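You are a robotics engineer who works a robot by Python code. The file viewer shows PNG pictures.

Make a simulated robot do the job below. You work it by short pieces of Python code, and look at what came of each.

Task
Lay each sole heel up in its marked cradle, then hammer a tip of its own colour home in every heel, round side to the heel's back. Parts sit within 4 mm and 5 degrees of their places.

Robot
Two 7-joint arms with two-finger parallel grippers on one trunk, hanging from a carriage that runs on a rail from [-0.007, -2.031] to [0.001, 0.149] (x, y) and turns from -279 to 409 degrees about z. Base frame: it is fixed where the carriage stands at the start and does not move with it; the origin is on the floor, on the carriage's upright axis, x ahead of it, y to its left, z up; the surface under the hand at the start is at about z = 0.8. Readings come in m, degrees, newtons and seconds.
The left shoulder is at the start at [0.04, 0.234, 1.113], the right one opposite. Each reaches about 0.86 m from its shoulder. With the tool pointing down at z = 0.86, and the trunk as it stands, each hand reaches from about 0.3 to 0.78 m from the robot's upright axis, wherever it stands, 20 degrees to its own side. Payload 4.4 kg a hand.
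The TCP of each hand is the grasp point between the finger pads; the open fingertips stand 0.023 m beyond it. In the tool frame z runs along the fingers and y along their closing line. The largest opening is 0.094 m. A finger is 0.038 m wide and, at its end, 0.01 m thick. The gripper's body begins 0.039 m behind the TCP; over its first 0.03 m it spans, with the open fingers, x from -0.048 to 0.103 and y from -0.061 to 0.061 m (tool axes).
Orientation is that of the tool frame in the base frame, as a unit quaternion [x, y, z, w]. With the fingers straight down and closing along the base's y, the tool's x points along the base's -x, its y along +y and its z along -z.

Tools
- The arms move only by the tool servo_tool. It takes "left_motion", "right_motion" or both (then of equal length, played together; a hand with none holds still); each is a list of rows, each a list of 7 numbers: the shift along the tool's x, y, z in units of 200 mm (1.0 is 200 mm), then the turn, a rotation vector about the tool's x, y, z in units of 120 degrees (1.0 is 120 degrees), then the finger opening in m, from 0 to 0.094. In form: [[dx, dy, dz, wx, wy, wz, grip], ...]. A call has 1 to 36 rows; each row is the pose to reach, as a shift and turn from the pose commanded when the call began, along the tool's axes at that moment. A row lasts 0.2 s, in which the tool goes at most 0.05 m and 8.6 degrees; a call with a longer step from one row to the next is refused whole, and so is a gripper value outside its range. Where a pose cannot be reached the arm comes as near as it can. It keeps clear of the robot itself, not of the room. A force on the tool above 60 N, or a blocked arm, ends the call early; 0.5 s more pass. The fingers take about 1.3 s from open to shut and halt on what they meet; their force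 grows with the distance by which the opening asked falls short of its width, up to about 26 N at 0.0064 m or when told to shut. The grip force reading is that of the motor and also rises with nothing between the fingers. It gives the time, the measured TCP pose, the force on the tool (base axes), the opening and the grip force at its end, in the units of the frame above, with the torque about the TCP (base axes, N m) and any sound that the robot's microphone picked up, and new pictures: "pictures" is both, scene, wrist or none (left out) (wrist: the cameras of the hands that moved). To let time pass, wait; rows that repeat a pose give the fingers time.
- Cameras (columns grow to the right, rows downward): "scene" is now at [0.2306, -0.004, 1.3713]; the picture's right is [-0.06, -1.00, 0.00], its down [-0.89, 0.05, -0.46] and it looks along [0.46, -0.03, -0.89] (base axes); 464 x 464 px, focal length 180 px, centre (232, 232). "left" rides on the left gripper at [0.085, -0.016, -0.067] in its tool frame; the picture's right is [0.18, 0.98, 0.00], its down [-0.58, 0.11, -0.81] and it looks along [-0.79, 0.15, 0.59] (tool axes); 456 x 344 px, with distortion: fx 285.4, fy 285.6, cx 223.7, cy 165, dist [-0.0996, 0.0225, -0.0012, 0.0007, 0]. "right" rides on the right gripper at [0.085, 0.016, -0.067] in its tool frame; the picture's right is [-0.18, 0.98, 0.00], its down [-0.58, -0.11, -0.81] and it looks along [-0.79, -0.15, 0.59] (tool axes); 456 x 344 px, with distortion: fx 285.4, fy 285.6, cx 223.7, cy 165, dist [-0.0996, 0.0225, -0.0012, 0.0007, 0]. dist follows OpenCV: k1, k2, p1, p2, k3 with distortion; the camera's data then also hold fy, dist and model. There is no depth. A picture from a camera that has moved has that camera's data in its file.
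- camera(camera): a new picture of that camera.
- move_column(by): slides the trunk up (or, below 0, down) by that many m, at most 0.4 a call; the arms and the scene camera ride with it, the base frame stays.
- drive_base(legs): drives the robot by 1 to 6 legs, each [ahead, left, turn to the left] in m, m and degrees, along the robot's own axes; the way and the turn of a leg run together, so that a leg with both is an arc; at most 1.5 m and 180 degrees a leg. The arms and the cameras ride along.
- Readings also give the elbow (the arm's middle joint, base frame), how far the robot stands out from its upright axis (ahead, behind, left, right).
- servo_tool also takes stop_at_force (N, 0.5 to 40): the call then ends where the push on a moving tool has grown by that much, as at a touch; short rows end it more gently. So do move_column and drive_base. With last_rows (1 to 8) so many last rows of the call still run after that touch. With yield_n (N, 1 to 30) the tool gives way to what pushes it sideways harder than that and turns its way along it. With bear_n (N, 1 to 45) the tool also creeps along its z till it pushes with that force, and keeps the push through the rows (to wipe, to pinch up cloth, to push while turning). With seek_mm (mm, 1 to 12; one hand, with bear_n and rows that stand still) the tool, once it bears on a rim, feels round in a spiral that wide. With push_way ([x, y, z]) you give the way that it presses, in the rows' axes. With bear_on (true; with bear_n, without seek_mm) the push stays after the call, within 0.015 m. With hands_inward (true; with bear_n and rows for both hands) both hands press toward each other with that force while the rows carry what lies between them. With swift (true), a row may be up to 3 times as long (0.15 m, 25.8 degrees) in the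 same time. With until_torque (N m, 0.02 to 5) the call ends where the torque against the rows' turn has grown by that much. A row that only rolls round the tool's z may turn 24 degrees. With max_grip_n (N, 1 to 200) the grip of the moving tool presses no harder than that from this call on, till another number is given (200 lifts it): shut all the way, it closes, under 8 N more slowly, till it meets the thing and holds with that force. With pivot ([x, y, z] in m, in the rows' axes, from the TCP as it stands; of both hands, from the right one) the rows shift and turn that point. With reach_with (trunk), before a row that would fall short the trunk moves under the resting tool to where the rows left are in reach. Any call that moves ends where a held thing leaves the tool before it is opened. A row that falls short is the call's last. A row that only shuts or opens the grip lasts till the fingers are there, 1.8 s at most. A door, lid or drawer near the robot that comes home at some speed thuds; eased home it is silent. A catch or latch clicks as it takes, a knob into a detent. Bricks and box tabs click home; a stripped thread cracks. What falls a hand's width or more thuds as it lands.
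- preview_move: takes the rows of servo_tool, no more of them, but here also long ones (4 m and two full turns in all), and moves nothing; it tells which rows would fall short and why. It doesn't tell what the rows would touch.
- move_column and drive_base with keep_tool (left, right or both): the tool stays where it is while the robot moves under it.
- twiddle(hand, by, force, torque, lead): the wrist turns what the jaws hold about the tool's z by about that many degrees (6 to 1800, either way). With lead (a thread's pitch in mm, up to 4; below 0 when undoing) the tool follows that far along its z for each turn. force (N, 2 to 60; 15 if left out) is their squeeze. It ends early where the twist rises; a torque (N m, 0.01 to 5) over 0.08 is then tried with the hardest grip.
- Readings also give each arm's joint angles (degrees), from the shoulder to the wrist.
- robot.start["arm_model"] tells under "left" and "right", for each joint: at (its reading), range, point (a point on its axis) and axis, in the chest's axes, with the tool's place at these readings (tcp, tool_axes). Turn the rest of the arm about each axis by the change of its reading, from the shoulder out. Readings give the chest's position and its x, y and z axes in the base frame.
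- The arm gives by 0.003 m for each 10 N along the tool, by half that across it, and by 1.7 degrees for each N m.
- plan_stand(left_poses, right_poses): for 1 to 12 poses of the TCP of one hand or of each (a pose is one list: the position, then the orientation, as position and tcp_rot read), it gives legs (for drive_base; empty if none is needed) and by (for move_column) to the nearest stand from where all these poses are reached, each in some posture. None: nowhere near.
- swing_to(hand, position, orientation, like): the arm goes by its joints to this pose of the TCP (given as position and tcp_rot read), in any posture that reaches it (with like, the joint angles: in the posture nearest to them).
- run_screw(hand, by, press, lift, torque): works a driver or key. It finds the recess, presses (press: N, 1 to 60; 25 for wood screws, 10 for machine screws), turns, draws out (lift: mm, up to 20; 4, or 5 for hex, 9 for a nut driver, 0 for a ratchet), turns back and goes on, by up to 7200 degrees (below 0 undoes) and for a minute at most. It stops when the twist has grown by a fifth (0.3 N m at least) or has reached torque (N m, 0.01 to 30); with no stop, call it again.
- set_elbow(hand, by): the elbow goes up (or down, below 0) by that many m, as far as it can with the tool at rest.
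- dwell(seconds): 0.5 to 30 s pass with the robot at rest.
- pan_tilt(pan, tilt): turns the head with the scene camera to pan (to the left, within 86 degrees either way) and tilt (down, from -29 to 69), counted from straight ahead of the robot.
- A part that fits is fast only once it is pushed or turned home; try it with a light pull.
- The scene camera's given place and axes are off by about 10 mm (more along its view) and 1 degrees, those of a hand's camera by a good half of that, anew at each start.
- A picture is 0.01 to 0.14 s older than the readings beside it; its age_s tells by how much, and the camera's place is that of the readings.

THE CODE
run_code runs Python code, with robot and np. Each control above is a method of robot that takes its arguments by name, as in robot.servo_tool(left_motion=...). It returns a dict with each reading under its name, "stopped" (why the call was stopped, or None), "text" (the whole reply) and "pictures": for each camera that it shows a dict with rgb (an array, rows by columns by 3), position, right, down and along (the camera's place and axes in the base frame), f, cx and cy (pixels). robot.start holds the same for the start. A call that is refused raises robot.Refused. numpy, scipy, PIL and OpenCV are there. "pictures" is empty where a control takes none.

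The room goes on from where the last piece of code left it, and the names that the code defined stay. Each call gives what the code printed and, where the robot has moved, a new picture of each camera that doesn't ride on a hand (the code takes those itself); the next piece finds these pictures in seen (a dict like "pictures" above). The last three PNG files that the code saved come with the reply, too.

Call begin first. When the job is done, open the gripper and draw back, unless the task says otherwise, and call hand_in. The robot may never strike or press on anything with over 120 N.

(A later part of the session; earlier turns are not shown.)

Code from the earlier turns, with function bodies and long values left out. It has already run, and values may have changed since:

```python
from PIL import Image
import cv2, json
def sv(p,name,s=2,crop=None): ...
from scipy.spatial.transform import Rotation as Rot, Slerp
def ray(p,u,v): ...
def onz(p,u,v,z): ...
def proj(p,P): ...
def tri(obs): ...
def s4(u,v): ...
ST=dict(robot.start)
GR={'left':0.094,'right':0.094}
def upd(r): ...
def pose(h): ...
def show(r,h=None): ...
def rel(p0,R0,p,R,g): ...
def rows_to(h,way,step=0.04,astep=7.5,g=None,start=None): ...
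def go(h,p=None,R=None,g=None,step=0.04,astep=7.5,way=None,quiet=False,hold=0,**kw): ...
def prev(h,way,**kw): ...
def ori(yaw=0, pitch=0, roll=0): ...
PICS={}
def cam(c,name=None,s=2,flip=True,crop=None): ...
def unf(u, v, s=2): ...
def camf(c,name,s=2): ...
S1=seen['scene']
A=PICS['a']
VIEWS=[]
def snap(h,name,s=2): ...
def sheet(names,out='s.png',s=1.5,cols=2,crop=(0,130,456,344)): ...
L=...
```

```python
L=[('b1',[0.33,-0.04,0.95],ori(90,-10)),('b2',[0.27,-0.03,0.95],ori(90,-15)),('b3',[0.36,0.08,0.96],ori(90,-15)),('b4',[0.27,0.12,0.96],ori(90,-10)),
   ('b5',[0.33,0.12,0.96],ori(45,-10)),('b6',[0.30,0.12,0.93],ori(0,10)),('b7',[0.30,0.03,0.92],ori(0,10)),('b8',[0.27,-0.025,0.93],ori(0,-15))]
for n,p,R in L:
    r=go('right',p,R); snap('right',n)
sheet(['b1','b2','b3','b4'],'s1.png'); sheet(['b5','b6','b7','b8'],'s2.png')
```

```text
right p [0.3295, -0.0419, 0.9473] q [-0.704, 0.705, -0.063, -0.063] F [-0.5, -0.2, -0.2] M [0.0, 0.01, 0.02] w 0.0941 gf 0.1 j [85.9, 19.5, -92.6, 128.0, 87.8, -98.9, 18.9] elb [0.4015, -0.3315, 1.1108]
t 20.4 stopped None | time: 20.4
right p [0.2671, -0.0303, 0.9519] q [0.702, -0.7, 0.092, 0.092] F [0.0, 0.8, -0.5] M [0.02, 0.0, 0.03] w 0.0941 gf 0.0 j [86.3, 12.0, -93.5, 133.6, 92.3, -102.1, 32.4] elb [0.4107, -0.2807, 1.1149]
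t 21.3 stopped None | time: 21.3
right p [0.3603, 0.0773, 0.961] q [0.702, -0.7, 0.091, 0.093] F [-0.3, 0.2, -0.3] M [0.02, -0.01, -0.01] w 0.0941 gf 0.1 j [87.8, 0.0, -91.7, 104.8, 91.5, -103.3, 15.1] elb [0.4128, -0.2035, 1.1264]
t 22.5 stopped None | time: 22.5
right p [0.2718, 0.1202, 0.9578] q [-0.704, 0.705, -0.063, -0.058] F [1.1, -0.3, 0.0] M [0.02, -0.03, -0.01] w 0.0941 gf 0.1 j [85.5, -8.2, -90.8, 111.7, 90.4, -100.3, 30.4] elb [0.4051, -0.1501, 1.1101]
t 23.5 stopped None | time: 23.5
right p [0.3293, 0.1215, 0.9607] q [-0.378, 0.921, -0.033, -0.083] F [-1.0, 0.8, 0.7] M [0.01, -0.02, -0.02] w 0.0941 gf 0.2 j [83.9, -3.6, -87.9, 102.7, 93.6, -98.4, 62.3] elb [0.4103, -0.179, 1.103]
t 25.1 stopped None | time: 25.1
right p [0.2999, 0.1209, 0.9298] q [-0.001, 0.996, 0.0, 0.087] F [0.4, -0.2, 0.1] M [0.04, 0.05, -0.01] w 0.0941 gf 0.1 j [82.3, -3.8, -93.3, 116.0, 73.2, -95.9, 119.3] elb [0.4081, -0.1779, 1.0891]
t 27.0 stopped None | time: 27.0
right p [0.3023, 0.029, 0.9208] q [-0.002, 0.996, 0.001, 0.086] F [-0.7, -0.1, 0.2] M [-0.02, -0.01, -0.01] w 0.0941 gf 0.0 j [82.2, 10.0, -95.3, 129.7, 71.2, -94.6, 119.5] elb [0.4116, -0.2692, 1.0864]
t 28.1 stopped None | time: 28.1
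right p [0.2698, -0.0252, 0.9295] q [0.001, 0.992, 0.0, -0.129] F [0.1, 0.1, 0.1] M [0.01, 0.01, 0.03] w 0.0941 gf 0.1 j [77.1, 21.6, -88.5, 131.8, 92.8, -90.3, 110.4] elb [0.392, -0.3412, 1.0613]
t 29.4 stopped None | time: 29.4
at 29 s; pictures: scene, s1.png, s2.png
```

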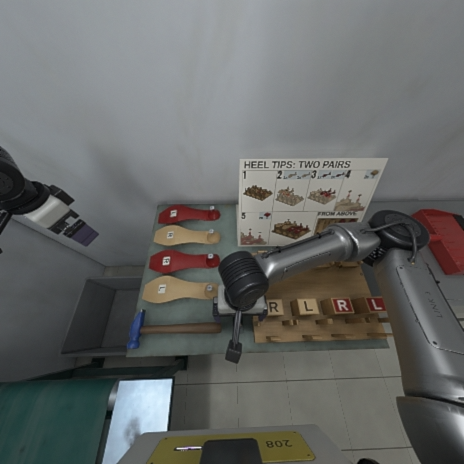

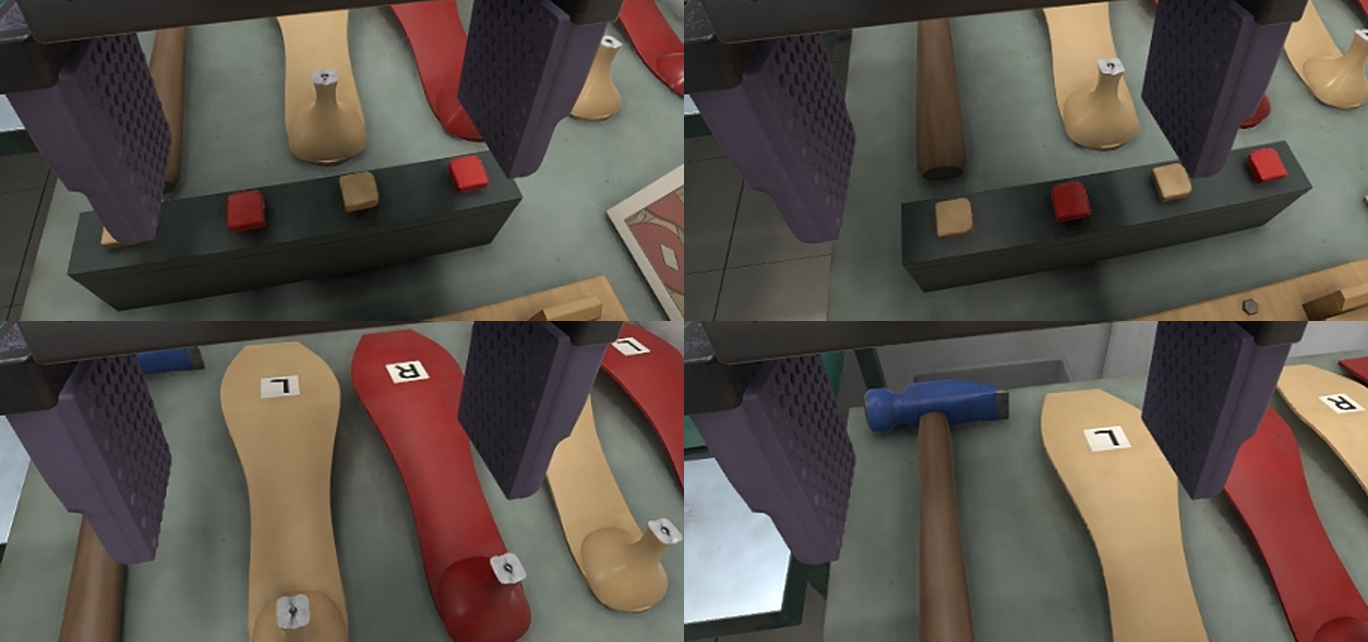

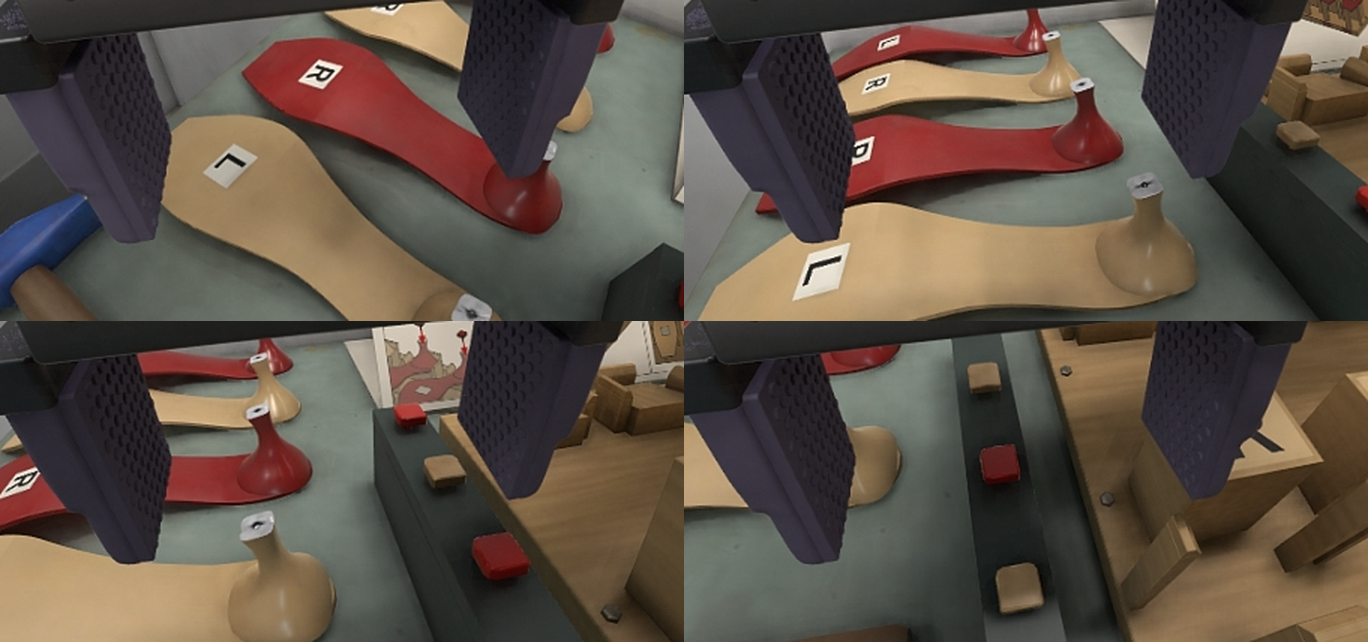

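```python
from scipy.optimize import least_squares
def ext_of(p):
    Rc=np.stack([p['right'],p['down'],p['along']],1)
    return p['tR'].inv().apply(p['position']-p['tp']), p['tR'].inv()*Rot.from_matrix(Rc)
E=[ext_of(p) for p in VIEWS]
print(np.array([e[0] for e in E]).std(0),np.array([e[0] for e in E]).mean(0),np.degrees(np.array([e[1].as_rotvec() for e in E]).std(0)))
st=np.array([p['rgb'] for p in VIEWS],float)
def gmask(h):
    m=np.full((344,456),255,np.uint8)
    if h=='right':
        poly=[(0,0),(912,0),(912,40),(850,60),(850,290),(815,300),(770,425),(730,500),(675,505),(605,395),(622,262),(192,310),(236,445),(213,588),(148,588),(85,520),(0,410)]
    else:
        poly=[(0,0),(912,0),(912,440),(850,525),(785,600),(720,600),(686,450),(735,295),(268,250),(298,395),(218,515),(165,505),(112,425),(50,295),(0,240)]
    cv2.fillPoly(m,[np.array([unf(u,v) for u,v in poly]).astype(np.int32)],0)
    return cv2.erode(m,np.ones((7,7),np.uint8))
MASK={h:gmask(h) for h in('left','right')}
sift=cv2.SIFT_create(contrastThreshold=0.012)
def feats(p):
    if 'kp' not in p:
        g=cv2.cvtColor(p['rgb'].astype(np.uint8),cv2.COLOR_RGB2GRAY)
        g=cv2.resize(g,None,fx=2,fy=2,interpolation=cv2.INTER_CUBIC)
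        k,d=sift.detectAndCompute(g,cv2.resize(MASK[p['hand']],None,fx=2,fy=2,interpolation=cv2.INTER_NEAREST))
        p['kp']=(np.array([x.pt for x in k])-0.25+0.5)/2-0.5; p['des']=d
        K=np.array([[p['f'],0,p['cx']],[0,p['fy'],p['cy']],[0,0,1]])
        n=cv2.undistortPoints(p['kp'][:,None,:],K,np.array(p['dist']))[:,0]
        p['n']=np.c_[n,np.ones(len(n))]
    return p
def Rc(p): return np.stack([p['right'],p['down'],p['along']],1)
def epi(o1,d1,o2,d2):
    b=o2-o1; n=np.cross(d1,d2); e=(n*b).sum(-1)
    return e/np.sqrt((np.cross(b,d1)**2).sum(-1)+(np.cross(b,d2)**2).sum(-1))
def matches(V,gate=8):
    M=[]
    for i in range(len(V)):
        for j in range(i+1,len(V)):
            a,b=feats(V[i]),feats(V[j])
            mm=cv2.BFMatcher().knnMatch(a['des'],b['des'],k=2)
            mm=[(m.queryIdx,m.trainIdx) for m,n in mm if m.distance<0.7*n.distance]
            if not mm: continue
            ia,ib=np.array(mm).T
            d1=a['n'][ia]@Rc(a).T; d2=b['n'][ib]@Rc(b).T
            ok=np.abs(epi(a['position'],d1,b['position'],d2))*285<gate
            if ok.sum()>=4: M.append((i,j,a['n'][ia[ok]],b['n'][ib[ok]]))
    return M
M=matches(VIEWS); print([(VIEWS[i]['name'],VIEWS[j]['name'],len(x)) for i,j,x,y in M])
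def calib(V,M,x0=None,sp=0.0003,sr=0.05):
    n=len(V)
    def cams(x):
        out=[]
        for k,p in enumerate(V):
            R=Rc(p); o=p['position']+p['tR'].apply(x[:3]*1e-3)+x[6+6*k:9+6*k]*1e-3
            out.append((o,Rot.from_rotvec(np.radians(x[9+6*k:12+6*k])).as_matrix()@R@Rot.from_rotvec(np.radians(x[3:6])).as_matrix()))
        return out
    def res(x):
        C=cams(x); r=[epi(C[i][0],a@C[i][1].T,C[j][0],b@C[j][1].T)*285/0.3 for i,j,a,b in M]
        r=np.concatenate(r); r=np.sign(r)*np.sqrt(2*np.log1p(r*r/2)) 
        pv=x[6:].reshape(n,6)/np.r_[[sp*1e3]*3,[sr]*3]
        return np.r_[r,pv.ravel(),x[:3]/6,x[3:6]/0.7]
    s=least_squares(res,np.zeros(6+6*n) if x0 is None else x0)
    cov=np.linalg.inv(s.jac.T@s.jac)
    print('ext',s.x[:6],'sd',np.sqrt(np.diag(cov))[:6],'med',np.median(np.abs(s.fun[:-6*n-6]))*0.3,'N',len(s.fun)-6*n-6)
    print('pv sd',s.x[6:].reshape(n,6).std(0))
    return s.x
xR=calib(VIEWS,M)
```

```text
[0.0012 0.001  0.0007] [ 0.0847  0.0159 -0.0666] [0.0892 0.1025 0.0968]
[('a1', 'a2', 14), ('a1', 'a4', 26), ('a1', 'a6', 7), ('a1', 'a7', 10), ('a1', 'a8', 5), ('a1', 'b2', 17), ('a1', 'b8', 8), ('a2', 'a3', 19), ('a2', 'a5', 11), ('a2', 'a6', 12), ('a2', 'a7', 6), ('a2', 'a8', 5), ('a2', 'b2', 6), ('a2', 'b8', 5), ('a3', 'a4', 9), ('a3', 'a5', 11), ('a3', 'a6', 10), ('a4', 'a5', 14), ('a4', 'a6', 31), ('a4', 'a7', 13), ('a4', 'b8', 6), ('a5', 'a6', 60), ('a5', 'a7', 21), ('a5', 'b7', 4), ('a6', 'a7', 34), ('a6', 'a8', 6), ('a6', 'b1', 4), ('a6', 'b2', 6), ('a6', 'b4', 4), ('a6', 'b6', 5), ('a6', 'b7', 11), ('a7', 'a8', 40), ('a7', 'b4', 8), ('a7', 'b6', 12), ('a7', 'b7', 10), ('a8', 'b1', 17), ('a8', 'b2', 7), ('a8', 'b4', 7), ('a8', 'b6', 4), ('a8', 'b7', 16), ('a8', 'b8', 4), ('b1', 'b2', 9), ('b1', 'b7', 4), ('b2', 'b7', 4),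 ('b2', 'b8', 6), ('b3', 'b5', 11), ('b4', 'b5', 12), ('b4', 'b6', 13), ('b5', 'b6', 13), ('b6', 'b7', 23)]
ext [-0.1063 -3.1612 -0.6469  0.1206 -0.6396  0.5832] sd [0.3809 0.2799 0.8648 0.0616 0.0562 0.0419] med 0.3789179948534226 N 620
pv sd [0.1762 0.2829 0.3174 0.0467 0.0908 0.0392]
at 29 s; pictures: none, as the robot has not moved
```

```python
def dw(s=0.5): return upd(robot.dwell(seconds=s))
print(ST['right_position'],ST['right_tcp_rot'])
for i in range(2):
    r=dw(); print(r['right_position'],r['right_tcp_rot'])
    p=snap('right','tmp'); VIEWS.pop(); e=ext_of(p); print(e[0],e[1].as_rotvec(degrees=True),p['position'])
for k in range(4):
    r=go('right',[0.30+0.02*k,-0.025,0.95],ori(0,-15),quiet=True,pictures='wrist'); print('end',r['right_position'],r['right_tcp_rot'],r['pictures']['right']['position'])
    r=dw(); print(r['right_position'],r['right_tcp_rot'])
    p=snap('right','tmp'); VIEWS.pop(); e=ext_of(p); print(e[0],e[1].as_rotvec(degrees=True),p['position'])
print(robot.camera(camera='right').keys())
```

```text
[0.2698, -0.0252, 0.9295] [0.001, 0.992, 0.0, -0.129]
[0.27, -0.025, 0.9295] [0.001, 0.992, 0.0, -0.128]
[ 0.0849  0.0139 -0.0675] [-38.8677 -46.5498  92.3613] [ 0.205  -0.0109  1.0163]
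[0.27, -0.025, 0.9295] [0.001, 0.992, 0.0, -0.128]
[ 0.0849  0.014  -0.0675] [-38.8866 -46.565   92.3484] [ 0.205  -0.0108  1.0163]
end [0.3019, -0.0257, 0.9486] [-0.001, 0.991, 0.001, -0.133] [ 0.2371 -0.0094  1.0364]
[0.3015, -0.0256, 0.9484] [0.0, 0.991, 0.001, -0.133]
[ 0.0857  0.0165 -0.0675] [-38.8987 -46.739   92.3683] [ 0.2366 -0.0093  1.0362]
end [0.3196, -0.0235, 0.9483] [0.001, 0.992, -0.004, -0.129] [ 0.2549 -0.0069  1.0356]
[0.3192, -0.0237, 0.9482] [0.001, 0.992, -0.004, -0.129]
[ 0.085   0.0159 -0.0679] [-38.9058 -46.5386  92.3524] [ 0.2544 -0.007   1.0355]
end [0.3388, -0.0245, 0.9509] [0.001, 0.992, 0.003, -0.13] [ 0.275  -0.0095  1.0383]
[0.3383, -0.0244, 0.9507] [0.001, 0.992, 0.003, -0.129]
[ 0.084   0.0153 -0.0681] [-38.7283 -46.7972  92.1453] [ 0.2745 -0.0094  1.0381]
end [0.3614, -0.0259, 0.9516] [-0.001, 0.991, 0.001, -0.134] [ 0.2975 -0.0113  1.039 ]
[0.3612, -0.0258, 0.9516] [0.0, 0.991, 0.001, -0.134]
[ 0.085   0.0148 -0.067 ] [-38.9097 -46.8138  92.4537] [ 0.2971 -0.0112  1.0388]
dict_keys(['stopped', 'text', 'taken', 'pictures'])
at 35 s; pictures: scene
```

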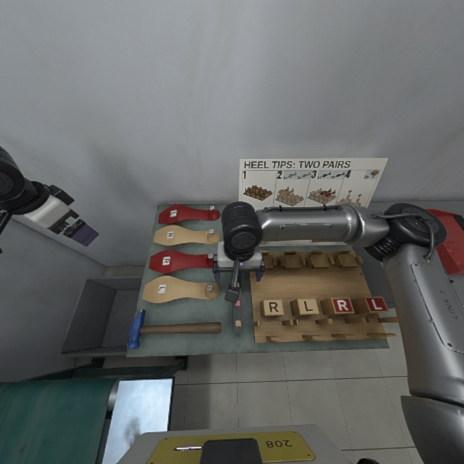

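```python
CP={h:pose(h) for h in('left','right')}
def go(h,p=None,R=None,g=None,step=0.04,astep=7.5,way=None,quiet=False,hold=0,alpha=0.0,**kw):
    if g is not None: GR[h]=g
    way=way or [(p,R)]
    rows=rows_to(h,way,step,astep,start=CP[h])
    rows+= [rows[-1]]*hold
    assert len(rows)<=36,len(rows)
    r=upd(robot.servo_tool(**{h+'_motion':rows},**kw))
    pc,Rc_=CP[h]
    for p,R in way:
        pc=pc if p is None else np.array(p,float); Rc_=Rc_ if R is None else R
    pm,Rm=pose(h); dp=pm-pc; dr=(Rm*Rc_.inv()).as_rotvec()
    if r['stopped'] or 'bear_n' in kw or 'yield_n' in kw: CP[h]=(pm,Rm)
    else: CP[h]=(pc+alpha*dp,Rot.from_rotvec(alpha*dr)*Rc_)
    r['dp']=dp*1e3; r['dr']=np.degrees(dr)
    extra=[l for l in r['text'].split('\n') if not l.startswith(('time:','left_','right_','trunk travel','robot x','stands out','chest ','head pan','right joints allow','left joints allow'))]
    if not quiet or r['stopped'] or extra:
        print(h,'p',pm,'err',r['dp'].round(1),r['dr'].round(1),'F',r[h+'_ft_force'],'M',r[h+'_moment'],'w',r[h+'_grip_width'],'gf',r[h+'_grip_force'],'j',r[h+'_joint angles'],'stop',r['stopped'],extra or '')
    return r
T=[];TV=[]
for k,(dx,dy,dz) in enumerate([(0,0,0),(.002,0,0),(.004,0,0),(.004,.002,0),(.004,.004,0),(.002,.004,0),(0,.004,0),(0,.002,0),(0,0,0),(0,0,.002),(0,0,.02),(0,0,0),(.03,-.03,0),(0,0,0)]):
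    r=go('right',np.array([0.36,-0.10,0.97])+[dx,dy,dz],ori(0,0),quiet=True); dw()
    p=snap('right','t%d'%k); VIEWS.pop(); TV.append(p)
    pc,Rc_=CP['right']
    ce=(p['position']-(pc+Rc_.apply([0.085,0.016,-0.067])))*1e3
    print(k,'tcp err',((p['tp']-pc)*1e3).round(1),(p['tR']*Rc_.inv()).as_rotvec(degrees=True).round(2),'cam err',ce.round(1),Rot.from_matrix(Rc(p)@Rc(TV[0]).T).as_rotvec(degrees=True).round(2))
# image-based shift of a fixed patch vs prediction
def gray(p): return cv2.cvtColor(p['rgb'].astype(np.uint8),cv2.COLOR_RGB2GRAY)
g0=gray(TV[0]); pts=cv2.goodFeaturesToTrack(g0,60,0.03,6,mask=cv2.erode(MASK['right'],np.ones((25,25),np.uint8)))
X=np.array([onz(TV[0],*q[0],0.83) for q in pts]); keep=X[:,0]<0.46; pts=pts[keep];X=X[keep]; print(len(X))
for k,p in enumerate(TV):
    q,s,_=cv2.calcOpticalFlowPyrLK(g0,gray(p),pts,None,winSize=(11,11),maxLevel=2)
    act=np.median(q[:,0]-pts[:,0],0); pred=np.median(proj(p,X)-pts[:,0],0)
    print(k,act.round(2),pred.round(2))
```

```text
0 tcp err [-1.5  0.2  0.5] [ 0.   -0.23  0.46] cam err [-0.7 -1.1 -1.1] [-0.  0.  0.]
1 tcp err [-0.2 -0.5 -0.6] [ 0.   -0.23  0.46] cam err [-0.6 -2.  -1.6] [-0.04 -0.02  0.08]
2 tcp err [-1.6 -0.6 -0.1] [ 0.   -0.23  0.46] cam err [-1.2 -0.6 -0.8] [-0.    0.03  0.04]
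3 tcp err [-1.8  1.2  0.2] [ 0.   -0.23  0.46] cam err [-0.6 -0.6 -0.4] [-0.08  0.08  0.08]
4 tcp err [-1.3 -1.4 -0.2] [ 0.   -0.23  0.46] cam err [-1.  -1.1 -0.7] [-0.04 -0.01  0.09]
5 tcp err [-1.3  1.  -2.1] [ 0.   -0.23  0.46] cam err [-0.7 -0.2 -2.7] [-0.12 -0.01 -0.03]
6 tcp err [-1.5  0.8 -0.4] [ 0.   -0.23  0.46] cam err [-1.4 -0.3 -1.8] [-0.11  0.01  0.1 ]
7 tcp err [-1.3  0.9 -0.4] [ 0.   -0.23  0.46] cam err [-0.5 -0.1 -2.1] [-0.1   0.04  0.08]
8 tcp err [-0.9  0.2 -1.3] [ 0.   -0.23  0.46] cam err [ 0.2 -0.3 -1.3] [-0.08 -0.    0.01]
9 tcp err [-0.1  0.9  0.1] [-0.11 -0.11  0.34] cam err [-0.1  0.8 -1.1] [0.02 0.06 0.12]
10 tcp err [-0.1 -0.6 -0.3] [-0.11 -0.11  0.34] cam err [ 0.1 -3.1 -1.1] [0.04 0.06 0.09]
11 tcp err [ 0.7  0.  -0.9] [-0.11 -0.11  0.34] cam err [ 1.8 -1.6 -1.5] [-0.12 -0.02  0.04]
12 tcp err [ 0.1 -1.5 -2.7] [-0.11 -0.11  0.34] cam err [ 0.4 -2.4 -2.8] [ 0.03 -0.05  0.05]
13 tcp err [ 1.1 -1.9 -1.4] [-0.11 -0.11  0.34] cam err [ 2.2 -2.2 -2.9] [-0.08  0.01  0.07]
20
0 [0. 0.] [-0.05 -0.01]
1 [-0.39 -2.5 ] [-0.03 -1.81]
2 [-0.72 -4.53] [-1.87 -3.12]
3 [-4.38 -3.67] [-4.02 -3.45]
4 [-5.93 -3.28] [-5.64 -3.  ]
5 [-5.24 -1.27] [-5.42 -0.02]
6 [-4.76  0.69] [-4.86  1.76]
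7 [-2.76 -0.66] [-3.1   1.09]
8 [-0.29  0.06] [-0.95 -0.65]
9 [-0.47 -2.31] [-2.42 -1.38]
10 [  3.56 -15.81] [  3.95 -14.13]
11 [-0.36 -2.35] [-0.13 -2.29]
12 [ 5.28 -4.19] [ 24.75 -35.45]
13 [ 1.52 -1.94] [-0.1  -1.56]
at 50 s; pictures: scene
```

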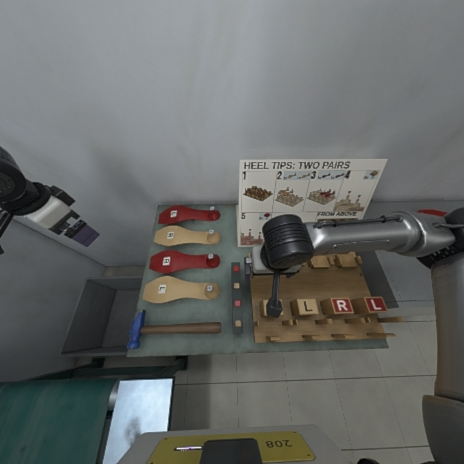

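```python
NOM={'right':(np.array([0.0847,0.0159,-0.0668]),Rot.concatenate([ext_of(p)[1] for p in VIEWS+TV]).mean())}
print(np.mean([ext_of(p)[0] for p in VIEWS+TV],0),NOM['right'][1].as_matrix())
def fuse(p):
    if 'pos0' not in p:
        p['pos0']=np.array(p['position']); p['Rc0']=Rc(p).copy()
    t,Rn=NOM[p['hand']]
    p['tR2']=Rot.from_matrix(p['Rc0'])*Rn.inv()
    p['tp2']=0.5*(p['tp']+p['pos0']-p['tR2'].apply(t))
    p['position']=p['tp2']+p['tR2'].apply(t)
    return p
for p in VIEWS: fuse(p)
xR=calib(VIEWS,M,sp=0.0005,sr=0.05)
EXT={'right':xR[:6]}
def cal(p,pv=None,ext=None):
    fuse(p); x=EXT[p['hand']] if ext is None else ext; q=dict(p)
    pv=p.get('pv',np.zeros(6)) if pv is None else pv
    q['position']=p['position']+p['tR2'].apply(x[:3]*1e-3)+pv[:3]*1e-3
    R=Rot.from_rotvec(np.radians(pv[3:])).as_matrix()@p['Rc0']@Rot.from_rotvec(np.radians(x[3:6])).as_matrix()
    q['right'],q['down'],q['along']=R.T
    return q
for k,p in enumerate(VIEWS): p['pv']=xR[6+6*k:12+6*k]
def C(n): return cal(PICS[n])
def zoom(n,box,s=5,grid=10,marks=None):
    # raw-pixel box, shown rotated by 180 deg, with raw pixel ticks
    from PIL import ImageDraw
    u0,v0,u1,v1=box
    im=Image.fromarray(PICS[n]['rgb']).crop(box); im=im.resize((im.width*s,im.height*s),Image.BICUBIC).rotate(180)
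    d=ImageDraw.Draw(im)
    f=lambda u,v:((u1-u-0.5)*s-0.5,(v1-v-0.5)*s-0.5)
    if grid:
        for u in range(-(-u0//grid)*grid,u1,grid): x,_=f(u,0); d.line([x,0,x,6],fill='yellow'); d.text((x-8,7),str(u),fill='yellow')
        for v in range(-(-v0//grid)*grid,v1,grid): _,y=f(0,v); d.line([0,y,6,y],fill='yellow'); d.text((8,y-5),str(v),fill='yellow')
    if marks is not None:
        for u,v in marks: x,y=f(u,v); d.ellipse([x-1.5,y-1.5,x+1.5,y+1.5],fill=(0,255,0))
    return im
def sh(i,u,v,s=1.5): # sheet coords -> raw px; i = tile index
    u-=684*(i%2); v-=321*(i//2)
    return (455-((u+.5)/s-.5),343-((v+.5)/s-.5+130))
def T3(*obs):
    X,e=tri([(C(n),*uv) for n,uv in obs]); print(X,np.round(e,1).tolist()); return X
print('bolt'); T3(('a1',sh(0,244.5,168.5)),('a2',sh(1,868,76)),('a6',sh(1,1045.5,39.5)),('a7',sh(2,354.5,383)),('a8',sh(3,1071,515)),('b2',sh(1,1249,306)),('b8',sh(3,1065,371)))
print('heel tanL'); T3(('b1',sh(0,324,76)),('b2',sh(1,1110,66)),('b3',sh(2,292,611)),('b6',sh(1,1144,185)),('b7',sh(2,257,525)),('a8',sh(3,987,354)))
print('heel redR'); T3(('b3',sh(2,508,568)),('b6',sh(1,1083,86)),('b7',sh(2,258,412)),('a8',sh(3,1107,341)))
print('heel tanR'); T3(('b4',sh(3,1348,531)),('b1',sh(0,611,41)),('b6',sh(1,1050,36)),('b7',sh(2,258,358)))
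print('R2 block corners'); T3(('a3',sh(2,274,443)),('a6',sh(1,985,134)));T3(('a3',sh(2,383,433)),('a6',sh(1,1000,205)));T3(('a3',sh(2,394,510)),('a6',sh(1,921,214)));T3(('a3',sh(2,279,524)),('a6',sh(1,919,141)))
print('tips'); T3(('b1',sh(0,468,170)),('b2',sh(1,1266,161)),('b7',sh(2,410,412)),('a8',sh(3,1078,407)))
T3(('b1',sh(0,358,188)),('b2',sh(1,1171,180)),('b7',sh(2,443,466)),('a8',sh(3,1004,417)),('b8',sh(3,984,374)))
T3(('b1',sh(0,246,207)),('b2',sh(1,1071,198)),('b7',sh(2,500,550)),('a8',sh(3,930,427)),('b8',sh(3,999,461)))
T3(('b2',sh(1,953,215)),('b8',sh(3,1020,586)),('a2',sh(1,726,303)))
```

```text
[ 0.0845  0.0157 -0.0665] [[-0.1839 -0.5813 -0.7926]
 [ 0.9829 -0.1085 -0.1485]
 [ 0.0004 -0.8064  0.5914]]
ext [ 0.1375 -3.2203 -3.3399  0.1408 -0.6064  0.5298] sd [0.4672 0.3258 1.1576 0.0636 0.0626 0.0521] med 0.36691015795256027 N 620
pv sd [0.2293 0.3872 0.4858 0.0285 0.0681 0.0305]
bolt
[ 0.3805 -0.0804  0.8146] [[-0.0, 0.5], [0.5, 0.0], [0.1, -0.2], [-0.1, 0.1], [0.4, 0.1], [0.0, -0.6], [-0.1, -0.0]]
heel tanL
[0.3425 0.0566 0.8477] [[0.1, 0.2], [-1.0, 0.4], [-1.3, -0.0], [-0.4, -1.1], [-1.7, -2.0], [0.3, 1.2]]
heel redR
[0.4453 0.0559 0.8469] [[-0.8, -0.7], [1.4, 0.4], [-0.8, 0.2], [0.8, -0.3]]
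heel tanR
[0.4872 0.0667 0.8599] [[-92.8, -32.0], [46.0, 10.9], [-0.2, -6.3], [11.6, -7.0]]
R2 block corners
[ 0.2981 -0.2846  0.8868] [[-1.0, -2.0], [-1.5, 1.1]]
[ 0.2975 -0.3368  0.8881] [[0.4, 0.8], [0.7, -0.5]]
[ 0.26   -0.334   0.8868] [[0.5, 0.8], [0.8, -0.5]]
[ 0.2604 -0.2828  0.8861] [[-0.8, -1.6], [-1.2, 0.7]]
tips
[ 0.3957 -0.0252  0.8614] [[0.5, 0.2], [-0.9, -0.6], [-0.1, -0.7], [-0.1, 0.6]]
[ 0.3446 -0.0249  0.8613] [[-0.3, -0.0], [-1.5, 0.5], [-2.5, -2.7], [-0.2, 1.2], [0.5, -0.2]]
[ 0.2959 -0.0253  0.8612] [[-0.0, -0.2], [-1.2, -0.1], [-2.3, -3.3], [-0.4, 1.2], [0.1, 0.4]]
[ 0.2439 -0.0251  0.8618] [[-1.0, -0.8], [-0.3, -0.7], [1.3, -0.6]]
at 50 s; pictures: none, as the robot has not moved
```

```python
for i,g in enumerate([0.094,0.06,0.03,0.012,0.0]):
    r=go('right',[0.36,-0.20,0.99],ori(0,0),g=g,hold=6); dw()
    snap('right','f%d'%i); VIEWS.pop()
def toolcam(h,ext=None):
    x=EXT[h] if ext is None else ext; t,Rn=NOM[h]
    R=Rn.as_matrix()@Rot.from_rotvec(np.radians(x[3:6])).as_matrix()
    p=dict(f=285.4,fy=285.6,cx=223.7,cy=165.0,dist=np.array([-0.0996,0.0225,-0.0012,0.0007,0]))
    p['position']=t+x[:3]*1e-3; p['right'],p['down'],p['along']=R.T
    return p
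tc=toolcam('right')
ims=[]
for i in range(5):
    w=PICS['f%d'%i]['w']
    P=[[x,s*w/2,z] for s in(1,-1) for x,z in[(0.019,0.023),(-0.019,0.023),(0,0.023),(0.019,0),(-0.019,0),(0.019,-0.02),(0,0)]]
    ims.append(zoom('f%d'%i,(40,30,440,230),3,20,proj(tc,np.array(P))))
ims[0].save('s0.png');ims[2].save('s1.png');ims[4].save('s2.png')
```

```text
right p [ 0.3611 -0.2042  0.9883] err [ 1.1 -4.2 -1.7] [-0.1 -0.1  0.3] F [0.8, 0.1, 0.4] M [-0.01, -0.01, 0.0] w 0.0941 gf 0.1 j [84.9, 54.1, -82.6, 136.1, 90.1, -94.5, 81.4] stop None 
right p [ 0.3611 -0.2041  0.9882] err [ 1.1 -4.1 -1.8] [-0.1 -0.1  0.3] F [-0.2, -0.7, -0.7] M [-0.02, 0.02, -0.01] w 0.0602 gf 0.0 j [84.9, 54.1, -82.6, 136.1, 90.1, -94.5, 81.4] stop None 
right p [ 0.3611 -0.2041  0.9882] err [ 1.1 -4.1 -1.8] [-0.1 -0.1  0.3] F [-0.4, -0.1, -0.3] M [0.01, -0.01, 0.01] w 0.0299 gf 0.0 j [84.9, 54.1, -82.6, 136.1, 90.1, -94.5, 81.4] stop None 
right p [ 0.3611 -0.2041  0.9882] err [ 1.1 -4.1 -1.8] [-0.1 -0.1  0.3] F [0.3, 0.0, -0.3] M [0.02, 0.02, -0.03] w 0.012 gf 0.0 j [84.9, 54.1, -82.6, 136.1, 90.1, -94.5, 81.4] stop None 
right p [ 0.3611 -0.2041  0.9882] err [ 1.1 -4.1 -1.8] [-0.1 -0.1  0.3] F [0.0, 0.3, 0.8] M [-0.01, 0.0, -0.01] w 0.0001 gf 20.3 j [84.9, 54.1, -82.6, 136.1, 90.1, -94.5, 81.4] stop None
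at 63 s; pictures: scene, s0.png, s1.png, s2.png
```

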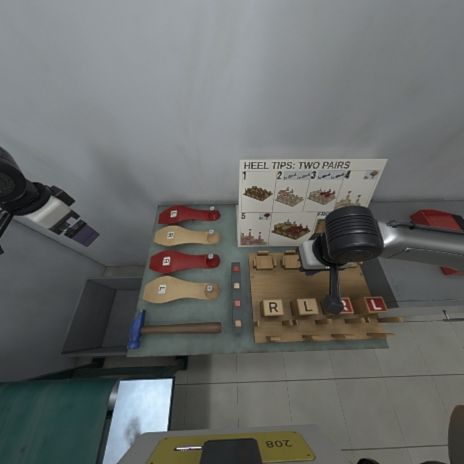

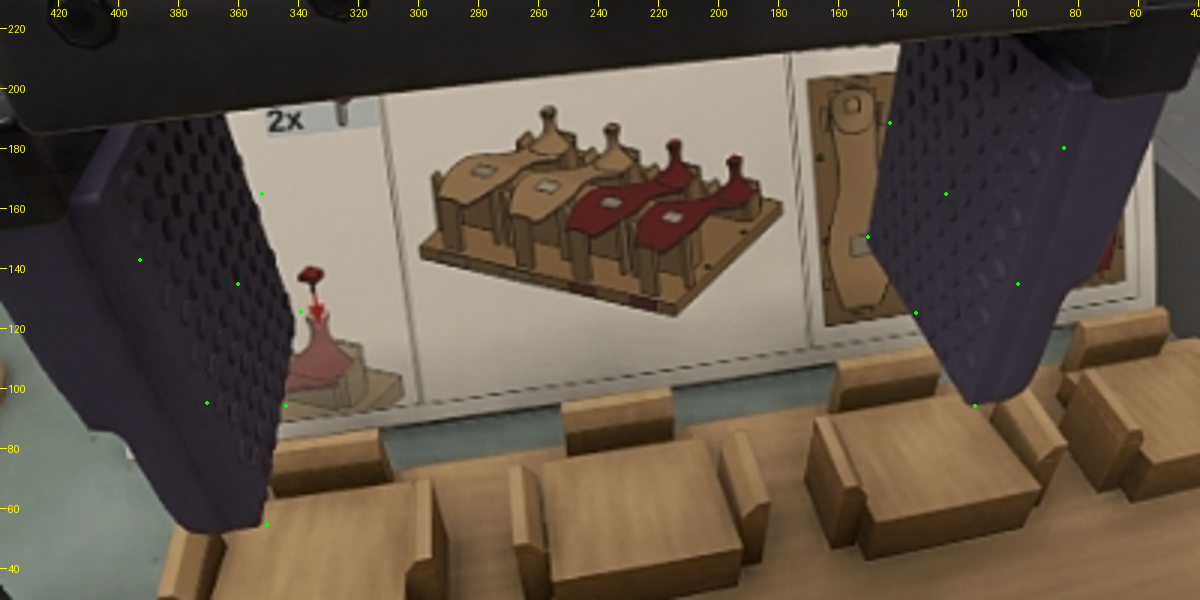

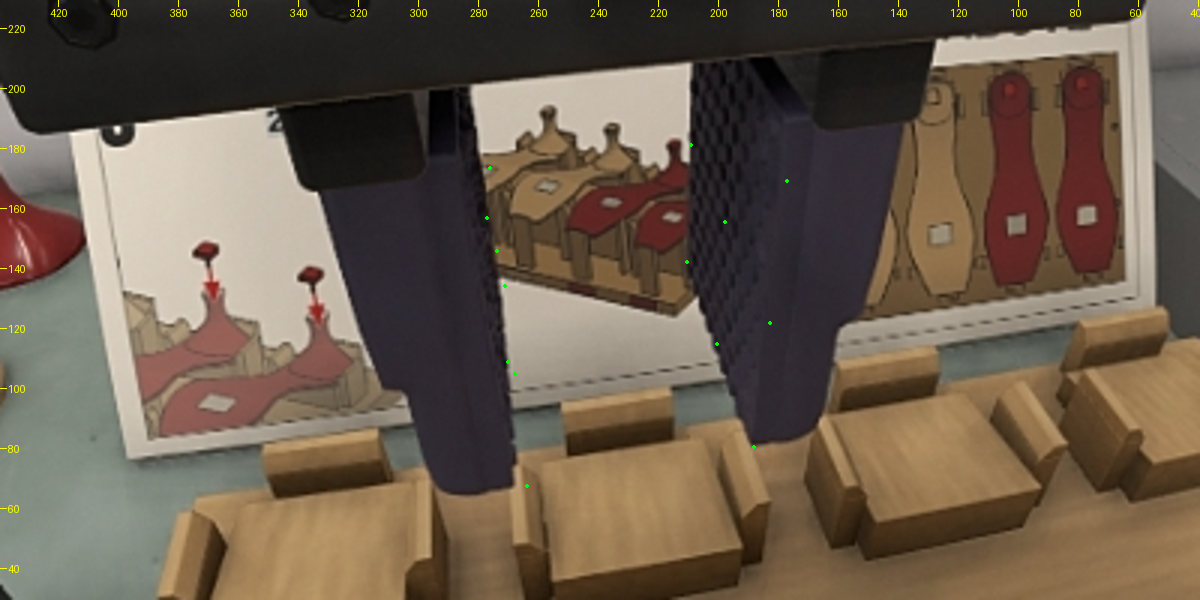

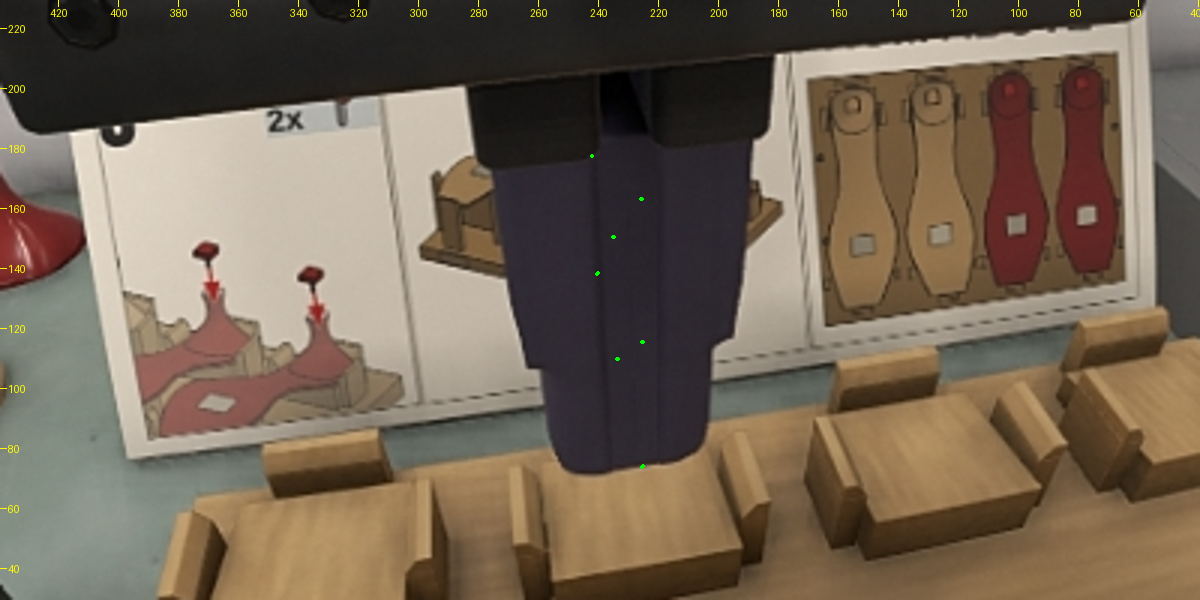

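```python
FING={'right':[([0.019,0.04705,0.0225],(351.5,54)),([0.019,-0.04705,0.0225],(114.5,95)),([0.019,0.015,0.0225],(268,67)),([0.019,-0.015,0.0225],(188,82)),
 ([-0.019,0.04705,0.0225],(341.5,123)),([-0.019,-0.04705,0.0225],(150,149)),([-0.019,-0.015,0.0225],(208.5,140)),([0.019,0,0.0225],(229,73.5))]}
def calib(V,M,h,sp=0.0005,sr=0.05):
    n=len(V); FP=np.array([a for a,b in FING[h]]); FU=np.array([b for a,b in FING[h]])
    def res(x):
        Cs=[]
        for k,p in enumerate(V):
            o=p['position']+p['tR2'].apply(x[:3]*1e-3)+x[6+6*k:9+6*k]*1e-3
            Cs.append((o,Rot.from_rotvec(np.radians(x[9+6*k:12+6*k])).as_matrix()@p['Rc0']@Rot.from_rotvec(np.radians(x[3:6])).as_matrix()))
        r=np.concatenate([epi(Cs[i][0],a@Cs[i][1].T,Cs[j][0],b@Cs[j][1].T)*285/0.45 for i,j,a,b in M]); r=np.sign(r)*np.sqrt(2*np.log1p(r*r/2))
        pv=x[6:].reshape(n,6)/np.r_[[sp*1e3]*3,[sr]*3]
        return np.r_[r,pv.ravel(),x[:3]/6,x[3:6]/0.7,((proj(toolcam(h,x[:6]),FP)-FU)/1.0).ravel()]
    s=least_squares(res,np.zeros(6+6*n))
    cov=np.linalg.inv(s.jac.T@s.jac)
    print('ext',s.x[:6],'sd',np.sqrt(np.diag(cov))[:6]); print('finger res',s.fun[-FU.size:].round(1))
    print('pv sd',s.x[6:].reshape(n,6).std(0))
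    EXT[h]=s.x[:6]
    for k,p in enumerate(V): p['pv']=s.x[6+6*k:12+6*k]
calib(VIEWS,M,'right')
print('R2 block corners'); T3(('a3',sh(2,274,443)),('a6',sh(1,985,134)));T3(('a3',sh(2,383,433)),('a6',sh(1,1000,205)));T3(('a3',sh(2,394,510)),('a6',sh(1,921,214)));T3(('a3',sh(2,279,524)),('a6',sh(1,919,141)))
print('bolt'); T3(('a1',sh(0,244.5,168.5)),('a2',sh(1,868,76)),('a6',sh(1,1045.5,39.5)),('a7',sh(2,354.5,383)),('a8',sh(3,1071,515)),('b2',sh(1,1249,306)),('b8',sh(3,1065,371)))
def meas(h):
    dw(0.5); p=snap(h,'tmp'); VIEWS.pop(); fuse(p); return p['tp2'],p['tR2']
def sync(h):
    CP[h]=meas(h); return CP[h]
def goto(h,p,R,tol=0.0012,n=2,**kw):
    r=go(h,p,R,quiet=True,**kw)
    for i in range(n):
        pm,Rm=sync(h)
        e=np.array(p)-pm; er=np.degrees((R*Rm.inv()).magnitude())
        if np.linalg.norm(e)<tol and er<0.3: break
        r=go(h,p,R,quiet=True)
    return r
goto('right',[0.285,-0.309,0.93],ori(0,0))
r=go('right',[0.285,-0.309,0.903],None,step=0.002,stop_at_force=3); print(r['text']); print(meas('right')[0])
r=go('right',[0.285,-0.309,0.96],None)
```

```text
ext [-0.0362 -3.9234 -3.8311  0.1911 -0.5236  0.5584] sd [0.3135 0.2087 0.3488 0.0678 0.064  0.053 ]
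finger res [ 0.3 -0.2  0.8 -1.4 -2.8  0.   0.9 -2.1 -1.4  2.   0.8  1.3  2.6  2.  -2.7 -0.1]
pv sd [0.2461 0.3154 0.4171 0.0236 0.0643 0.0265]
R2 block corners
[ 0.2983 -0.2847  0.8872] [[-1.0, -2.0], [-1.5, 1.1]]
[ 0.2978 -0.3368  0.8883] [[0.4, 0.8], [0.8, -0.5]]
[ 0.2603 -0.334   0.8871] [[0.5, 0.8], [0.8, -0.5]]
[ 0.2607 -0.2828  0.8865] [[-0.8, -1.6], [-1.2, 0.7]]
bolt
[ 0.3807 -0.0805  0.815 ] [[-0.0, 0.5], [0.5, -0.0], [-0.0, -0.2], [-0.2, 0.1], [0.4, 0.1], [0.2, -0.7], [-0.1, -0.1]]
right p [ 0.3176 -0.2658  0.9516] err [32.6 43.2 21.6] [-0.1 -0.1  0.5] F [0.5, -0.4, -0.4] M [-0.02, 0.0, 0.0] w 0.0001 gf 20.6 j [79.1, 68.8, -84.5, 144.0, 83.8, -90.5, 74.5] stop None ['right hand out of reach, approached as far as the arm can: row 3 (row 3: joint 4 at its end (1 is at the shoulder); short by 0.022 m and 0.0 degrees)']
right p [ 0.3159 -0.2689  0.9505] err [30.9 40.1 20.5] [-0.1 -0.1  0.3] F [-0.8, 0.2, -0.3] M [0.01, 0.01, -0.01] w 0.0001 gf 20.3 j [78.9, 69.4, -84.5, 144.0, 83.6, -90.3, 74.0] stop None ['right hand out of reach, approached as far as the arm can: row 1 (row 1: joint 4 at its end (1 is at the shoulder); short by 0.027 m and 0.0 degrees)']
right p [ 0.3155 -0.273   0.9495] err [30.5 36.  19.5] [-0.1  0.5  0.5] F [0.2, 0.1, -0.9] M [-0.01, -0.01, 0.02] w 0.0001 gf 20.5 j [78.7, 69.9, -84.6, 143.7, 83.9, -90.2, 73.2] stop None ['right hand out of reach, approached as far as the arm can: row 1 (row 1: joint 4 at its end (1 is at the shoulder); short by 0.025 m and 0.0 degrees)']
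right p [ 0.3154 -0.2706  0.9243] err [30.4 38.4 21.3] [-0.1  0.3  0.5] F [0.4, -0.5, 0.7] M [-0.02, 0.03, 0.02] w 0.0001 gf 19.9 j [75.3, 69.3, -86.5, 142.9, 79.0, -88.1, 73.2] stop None 
time: 69.6
left_position: [0.4509, 0.3611, 1.0479]
left_tcp_rot: [0.256, 0.967, -0.002, -0.003]
left_ft_force: [-0.8, -0.3, -0.2]
left_moment: [0.01, 0.03, -0.02]
left_grip_width: 0.0938
left_grip_force: 0.1
left_joint angles: [81.4, 67.1, -67.9, 113.9, 93.3, -104.4, 16.9]
left_elbow: [0.2115, 0.5701, 1.128]
right_position: [0.3154, -0.2706, 0.9243]
right_tcp_rot: [-0.004, 1.0, -0.001, -0.003]
right_ft_force: [0.4, -0.5, 0.7]
right_moment: [-0.02, 0.03, 0.02]
right_grip_width: 0.0001
right_grip_force: 19.9
right_joint angles: [75.3, 69.3, -86.5, 142.9, 79.0, -88.1, 73.2]
right_elbow: [0.1973, -0.5753, 1.1052]
right joints allow a turn about the tool's z of: [100.0, -240.0]
trunk travel left (down, up): [-0.278, 0.492]
robot x, y, heading: [-0.0039, 0.0063, 0.0]
stands out: [0.506, 0.094, 0.645, 0.638]
chest position: [-0.0004, 0.0008, 1.1421]
chest axes: [[1.0, 0.0, -0.0001], [0.0, 1.0, 0.0], [0.0001, 0.0, 1.0]]
head pan, tilt: [-3.3, 62.5]
[ 0.3162 -0.2711  0.9247]
right p [ 0.3167 -0.2717  0.9821] err [31.7 37.3 22.1] [0.  0.3 0.5] F [0.3, 0.3, -0.3] M [-0.02, -0.02, 0.0] w 0.0001 gf 20.4 j [84.1, 69.9, -82.6, 143.9, 90.6, -92.9, 73.4] stop None
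at 71 s; pictures: scene
```

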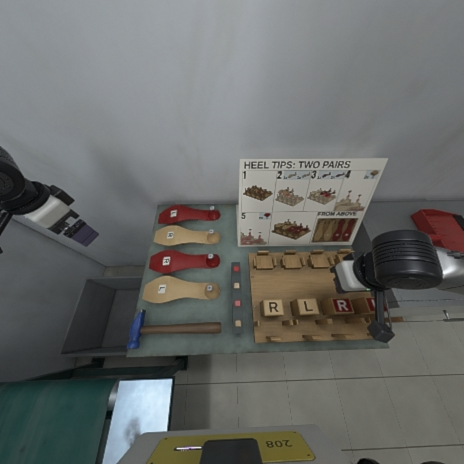

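```python
class Halt(Exception): pass
_SK=('time:','left_','right_','trunk travel','robot x','stands out','chest ','head pan','right joints allow','left joints allow')
def extra(r): return [l for l in r['text'].split('\n') if not l.startswith(_SK)]
def line(h,r): print(h,'p',np.array(r[h+'_position']),'F',r[h+'_ft_force'],'M',r[h+'_moment'],'w',r[h+'_grip_width'],'gf',r[h+'_grip_force'],'j',np.round(r[h+'_joint angles']).astype(int).tolist(),'stop',r['stopped'],extra(r) or '')
def go(h,p=None,R=None,g=None,step=0.04,astep=7.5,way=None,quiet=False,hold=0,check=True,**kw):
    if g is not None: GR[h]=g
    way=way or [(p,R)]
    rows=rows_to(h,way,step,astep,start=CP[h]); rows+=[rows[-1]]*hold
    assert len(rows)<=36,len(rows)
    if check:
        t=robot.preview_move(**{h+'_motion':rows})['text']
        if 'short' in t and 'No row' not in t and 'no row' not in t: raise Halt(t)
    r=upd(robot.servo_tool(**{h+'_motion':rows},**kw))
    pc,Rc_=CP[h]
    for p,R in way:
        pc=pc if p is None else np.array(p,float); Rc_=Rc_ if R is None else R
    pm,Rm=pose(h)
    bad='out of reach' in r['text']
    CP[h]=(pm,Rm) if (r['stopped'] or bad or 'bear_n' in kw or 'yield_n' in kw) else (pc,Rc_)
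    if not quiet or r['stopped'] or extra(r): line(h,r)
    if bad or (r['stopped'] and not('stop_at_force' in kw or 'bear_n' in kw)): raise Halt(r['text'])
    return r
def column(by):
    r=upd(robot.move_column(by=by)); print(r['chest position'],extra(r))
    for h in CP: CP[h]=pose(h)
column(0.12)
sync('right')
prev('right',[([0.285,-0.309,0.95],ori()),([0.285,-0.309,0.90],None)])
```

```text
[-0.0008, -0.0004, 1.2619] []
right hand would fall short: row 1 (row 1: joint 4 at its end (1 is at the shoulder); short by 0.06 m and 0.0 degrees; another posture of the arm reaches the last pose; with reach_with the robot looks for a place from which the rows are in reach)
at 73 s; pictures: scene
```

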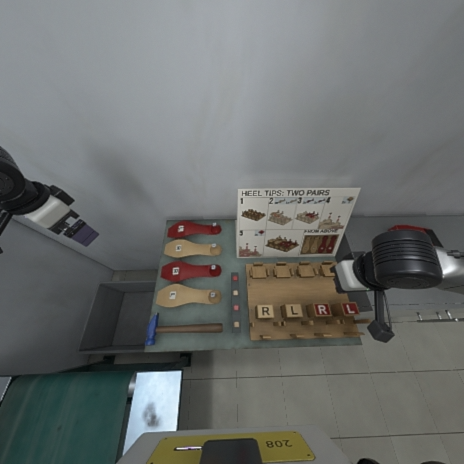

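```python
go('right',way=[([0.34,-0.28,1.05],ori()),([0.34,-0.28,0.95],None)])
prev('right',[([0.285,-0.309,0.93],ori()),([0.285,-0.309,0.90],None)])
goto('right',[0.285,-0.309,0.925],ori(0,0))
r=go('right',[0.285,-0.309,0.903],None,step=0.0015,stop_at_force=3); print(meas('right')[0],ST['right_ft_force'])
r=go('right',[0.285,-0.309,0.96],None)
```

```text
right p [ 0.3391 -0.2819  0.9496] F [-0.9, -0.3, 0.0] M [0.0, -0.02, 0.0] w 0.0001 gf 20.4 j [68, 67, -94, 133, 66, -78, 70] stop None 
every row is in reach
right p [ 0.2862 -0.3098  0.9099] F [-0.2, 0.1, 0.4] M [-0.02, 0.01, -0.01] w 0.0001 gf 20.0 j [60, 74, -98, 137, 56, -72, 69] stop stopped in row 11 (right hand): the force on the tool changed by as much as was asked; the commanded pose now lies on the row's line, as far along as the tool got ["stopped in row 11 (right hand): the force on the tool changed by as much as was asked; the commanded pose now lies on the row's line, as far along as the tool got"]
[ 0.2859 -0.3092  0.91  ] [0.1, 0.3, -0.2]
right p [ 0.283  -0.3084  0.9614] F [-0.7, 0.6, 0.1] M [-0.02, 0.0, -0.01] w 0.0001 gf 20.5 j [64, 77, -94, 142, 63, -78, 69] stop None
at 82 s; pictures: scene
```

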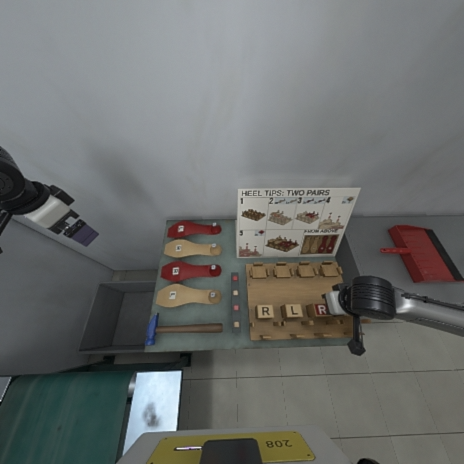

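```python
def cat(ims,out,cols=2):
    w=max(i.width for i in ims);h=max(i.height for i in ims);rws=(len(ims)+cols-1)//cols
    S=Image.new('RGB',(w*min(cols,len(ims)),h*rws))
    for i,im in enumerate(ims): S.paste(im,((i%cols)*w,(i//cols)*h))
    S.save(out)
def ortho(n,z,xr,yr,res=0.00015,grid=0.01,marks=None,plane=None):
    # top view: up=+x, left=+y
    from PIL import ImageDraw
    p=C(n) if isinstance(n,str) else n
    xs=np.arange(xr[1],xr[0],-res); ys=np.arange(yr[1],yr[0],-res)
    X,Y=np.meshgrid(xs,ys,indexing='ij'); Z=np.full(X.shape,z) if plane is None else plane(X,Y)
    P=np.stack([X,Y,Z],-1)-p['position']
    c=P@np.stack([p['right'],p['down'],p['along']],1); x=c[...,0]/c[...,2]; y=c[...,1]/c[...,2]
    k1,k2,p1,p2,_=p.get('dist',np.zeros(5)); r2=x*x+y*y; f=1+k1*r2+k2*r2*r2
    u=p['f']*(x*f+2*p1*x*y+p2*(r2+2*x*x))+p['cx']; v=p.get('fy',p['f'])*(y*f+p1*(r2+2*y*y)+2*p2*x*y)+p['cy']
    im=Image.fromarray(cv2.remap(p['rgb'].astype(np.uint8),u.astype(np.float32),v.astype(np.float32),cv2.INTER_CUBIC)); d=ImageDraw.Draw(im)
    f=lambda x,y:((yr[1]-y)/res,(xr[1]-x)/res)
    if grid:
        for x in np.arange(np.ceil(xr[0]/grid)*grid,xr[1],grid):
            d.text((2,f(x,0)[1]-5),'%d'%round(x*1e3),fill='yellow')
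            for y in np.arange(np.ceil(yr[0]/grid)*grid,yr[1],grid): a,b=f(x,y); d.rectangle([a-0.5,b-0.5,a+0.5,b+0.5],fill='cyan')
        for y in np.arange(np.ceil(yr[0]/grid)*grid,yr[1],grid): d.text((f(0,y)[0]-10,2),'%d'%round(y*1e3),fill='yellow')
    if marks is not None:
        for m in marks: a,b=f(m[0],m[1]); d.ellipse([a-1.5,b-1.5,a+1.5,b+1.5],fill=(0,255,0))
    if isinstance(n,str): d.text((30,im.height-12),n,fill='white')
    return im
print('pocket1'); 
T3(('a1',sh(0,256,114)),('a8',sh(3,1112,513)));T3(('a1',sh(0,344,105)),('a8',sh(3,1140,601)))
print('pocket3')
T3(('a4',sh(3,957,476)),('a6',sh(1,1139,162)));T3(('a4',sh(3,1044,463)),('a6',sh(1,1171,228)))
go('right',[0.38,-0.22,0.97],ori(0,0),g=0.094)
L=[('c1',[0.39,-0.125,0.93],ori(0,-10)),('c2',[0.39,-0.215,0.93],ori(0,-10)),('c3',[0.39,-0.305,0.93],ori(0,-10)),('c4',[0.39,-0.395,0.93],ori(0,-10))]
for n,p,R in L:
    r=go('right',p,R,quiet=True); dw(); snap('right',n)
sheet(['c1','c2','c3','c4'],'s1.png')
```

```text
pocket1
[ 0.4043 -0.0929  0.8356] [[-1.3, -2.2], [-1.8, 1.8]]
[ 0.402  -0.1483  0.8371] [[-1.3, -2.1], [-2.0, 2.0]]
pocket3
[ 0.4015 -0.283   0.8385] [[-0.3, -2.1], [-1.6, 0.9]]
[ 0.4014 -0.3354  0.8376] [[-0.5, -2.8], [-2.5, 1.4]]
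right p [ 0.381  -0.2195  0.97  ] F [-0.2, -0.5, 0.0] M [0.01, -0.01, 0.0] w 0.0838 gf 0.7 j [70, 55, -90, 128, 70, -84, 75] stop None
at 90 s; pictures: scene, s1.png
```

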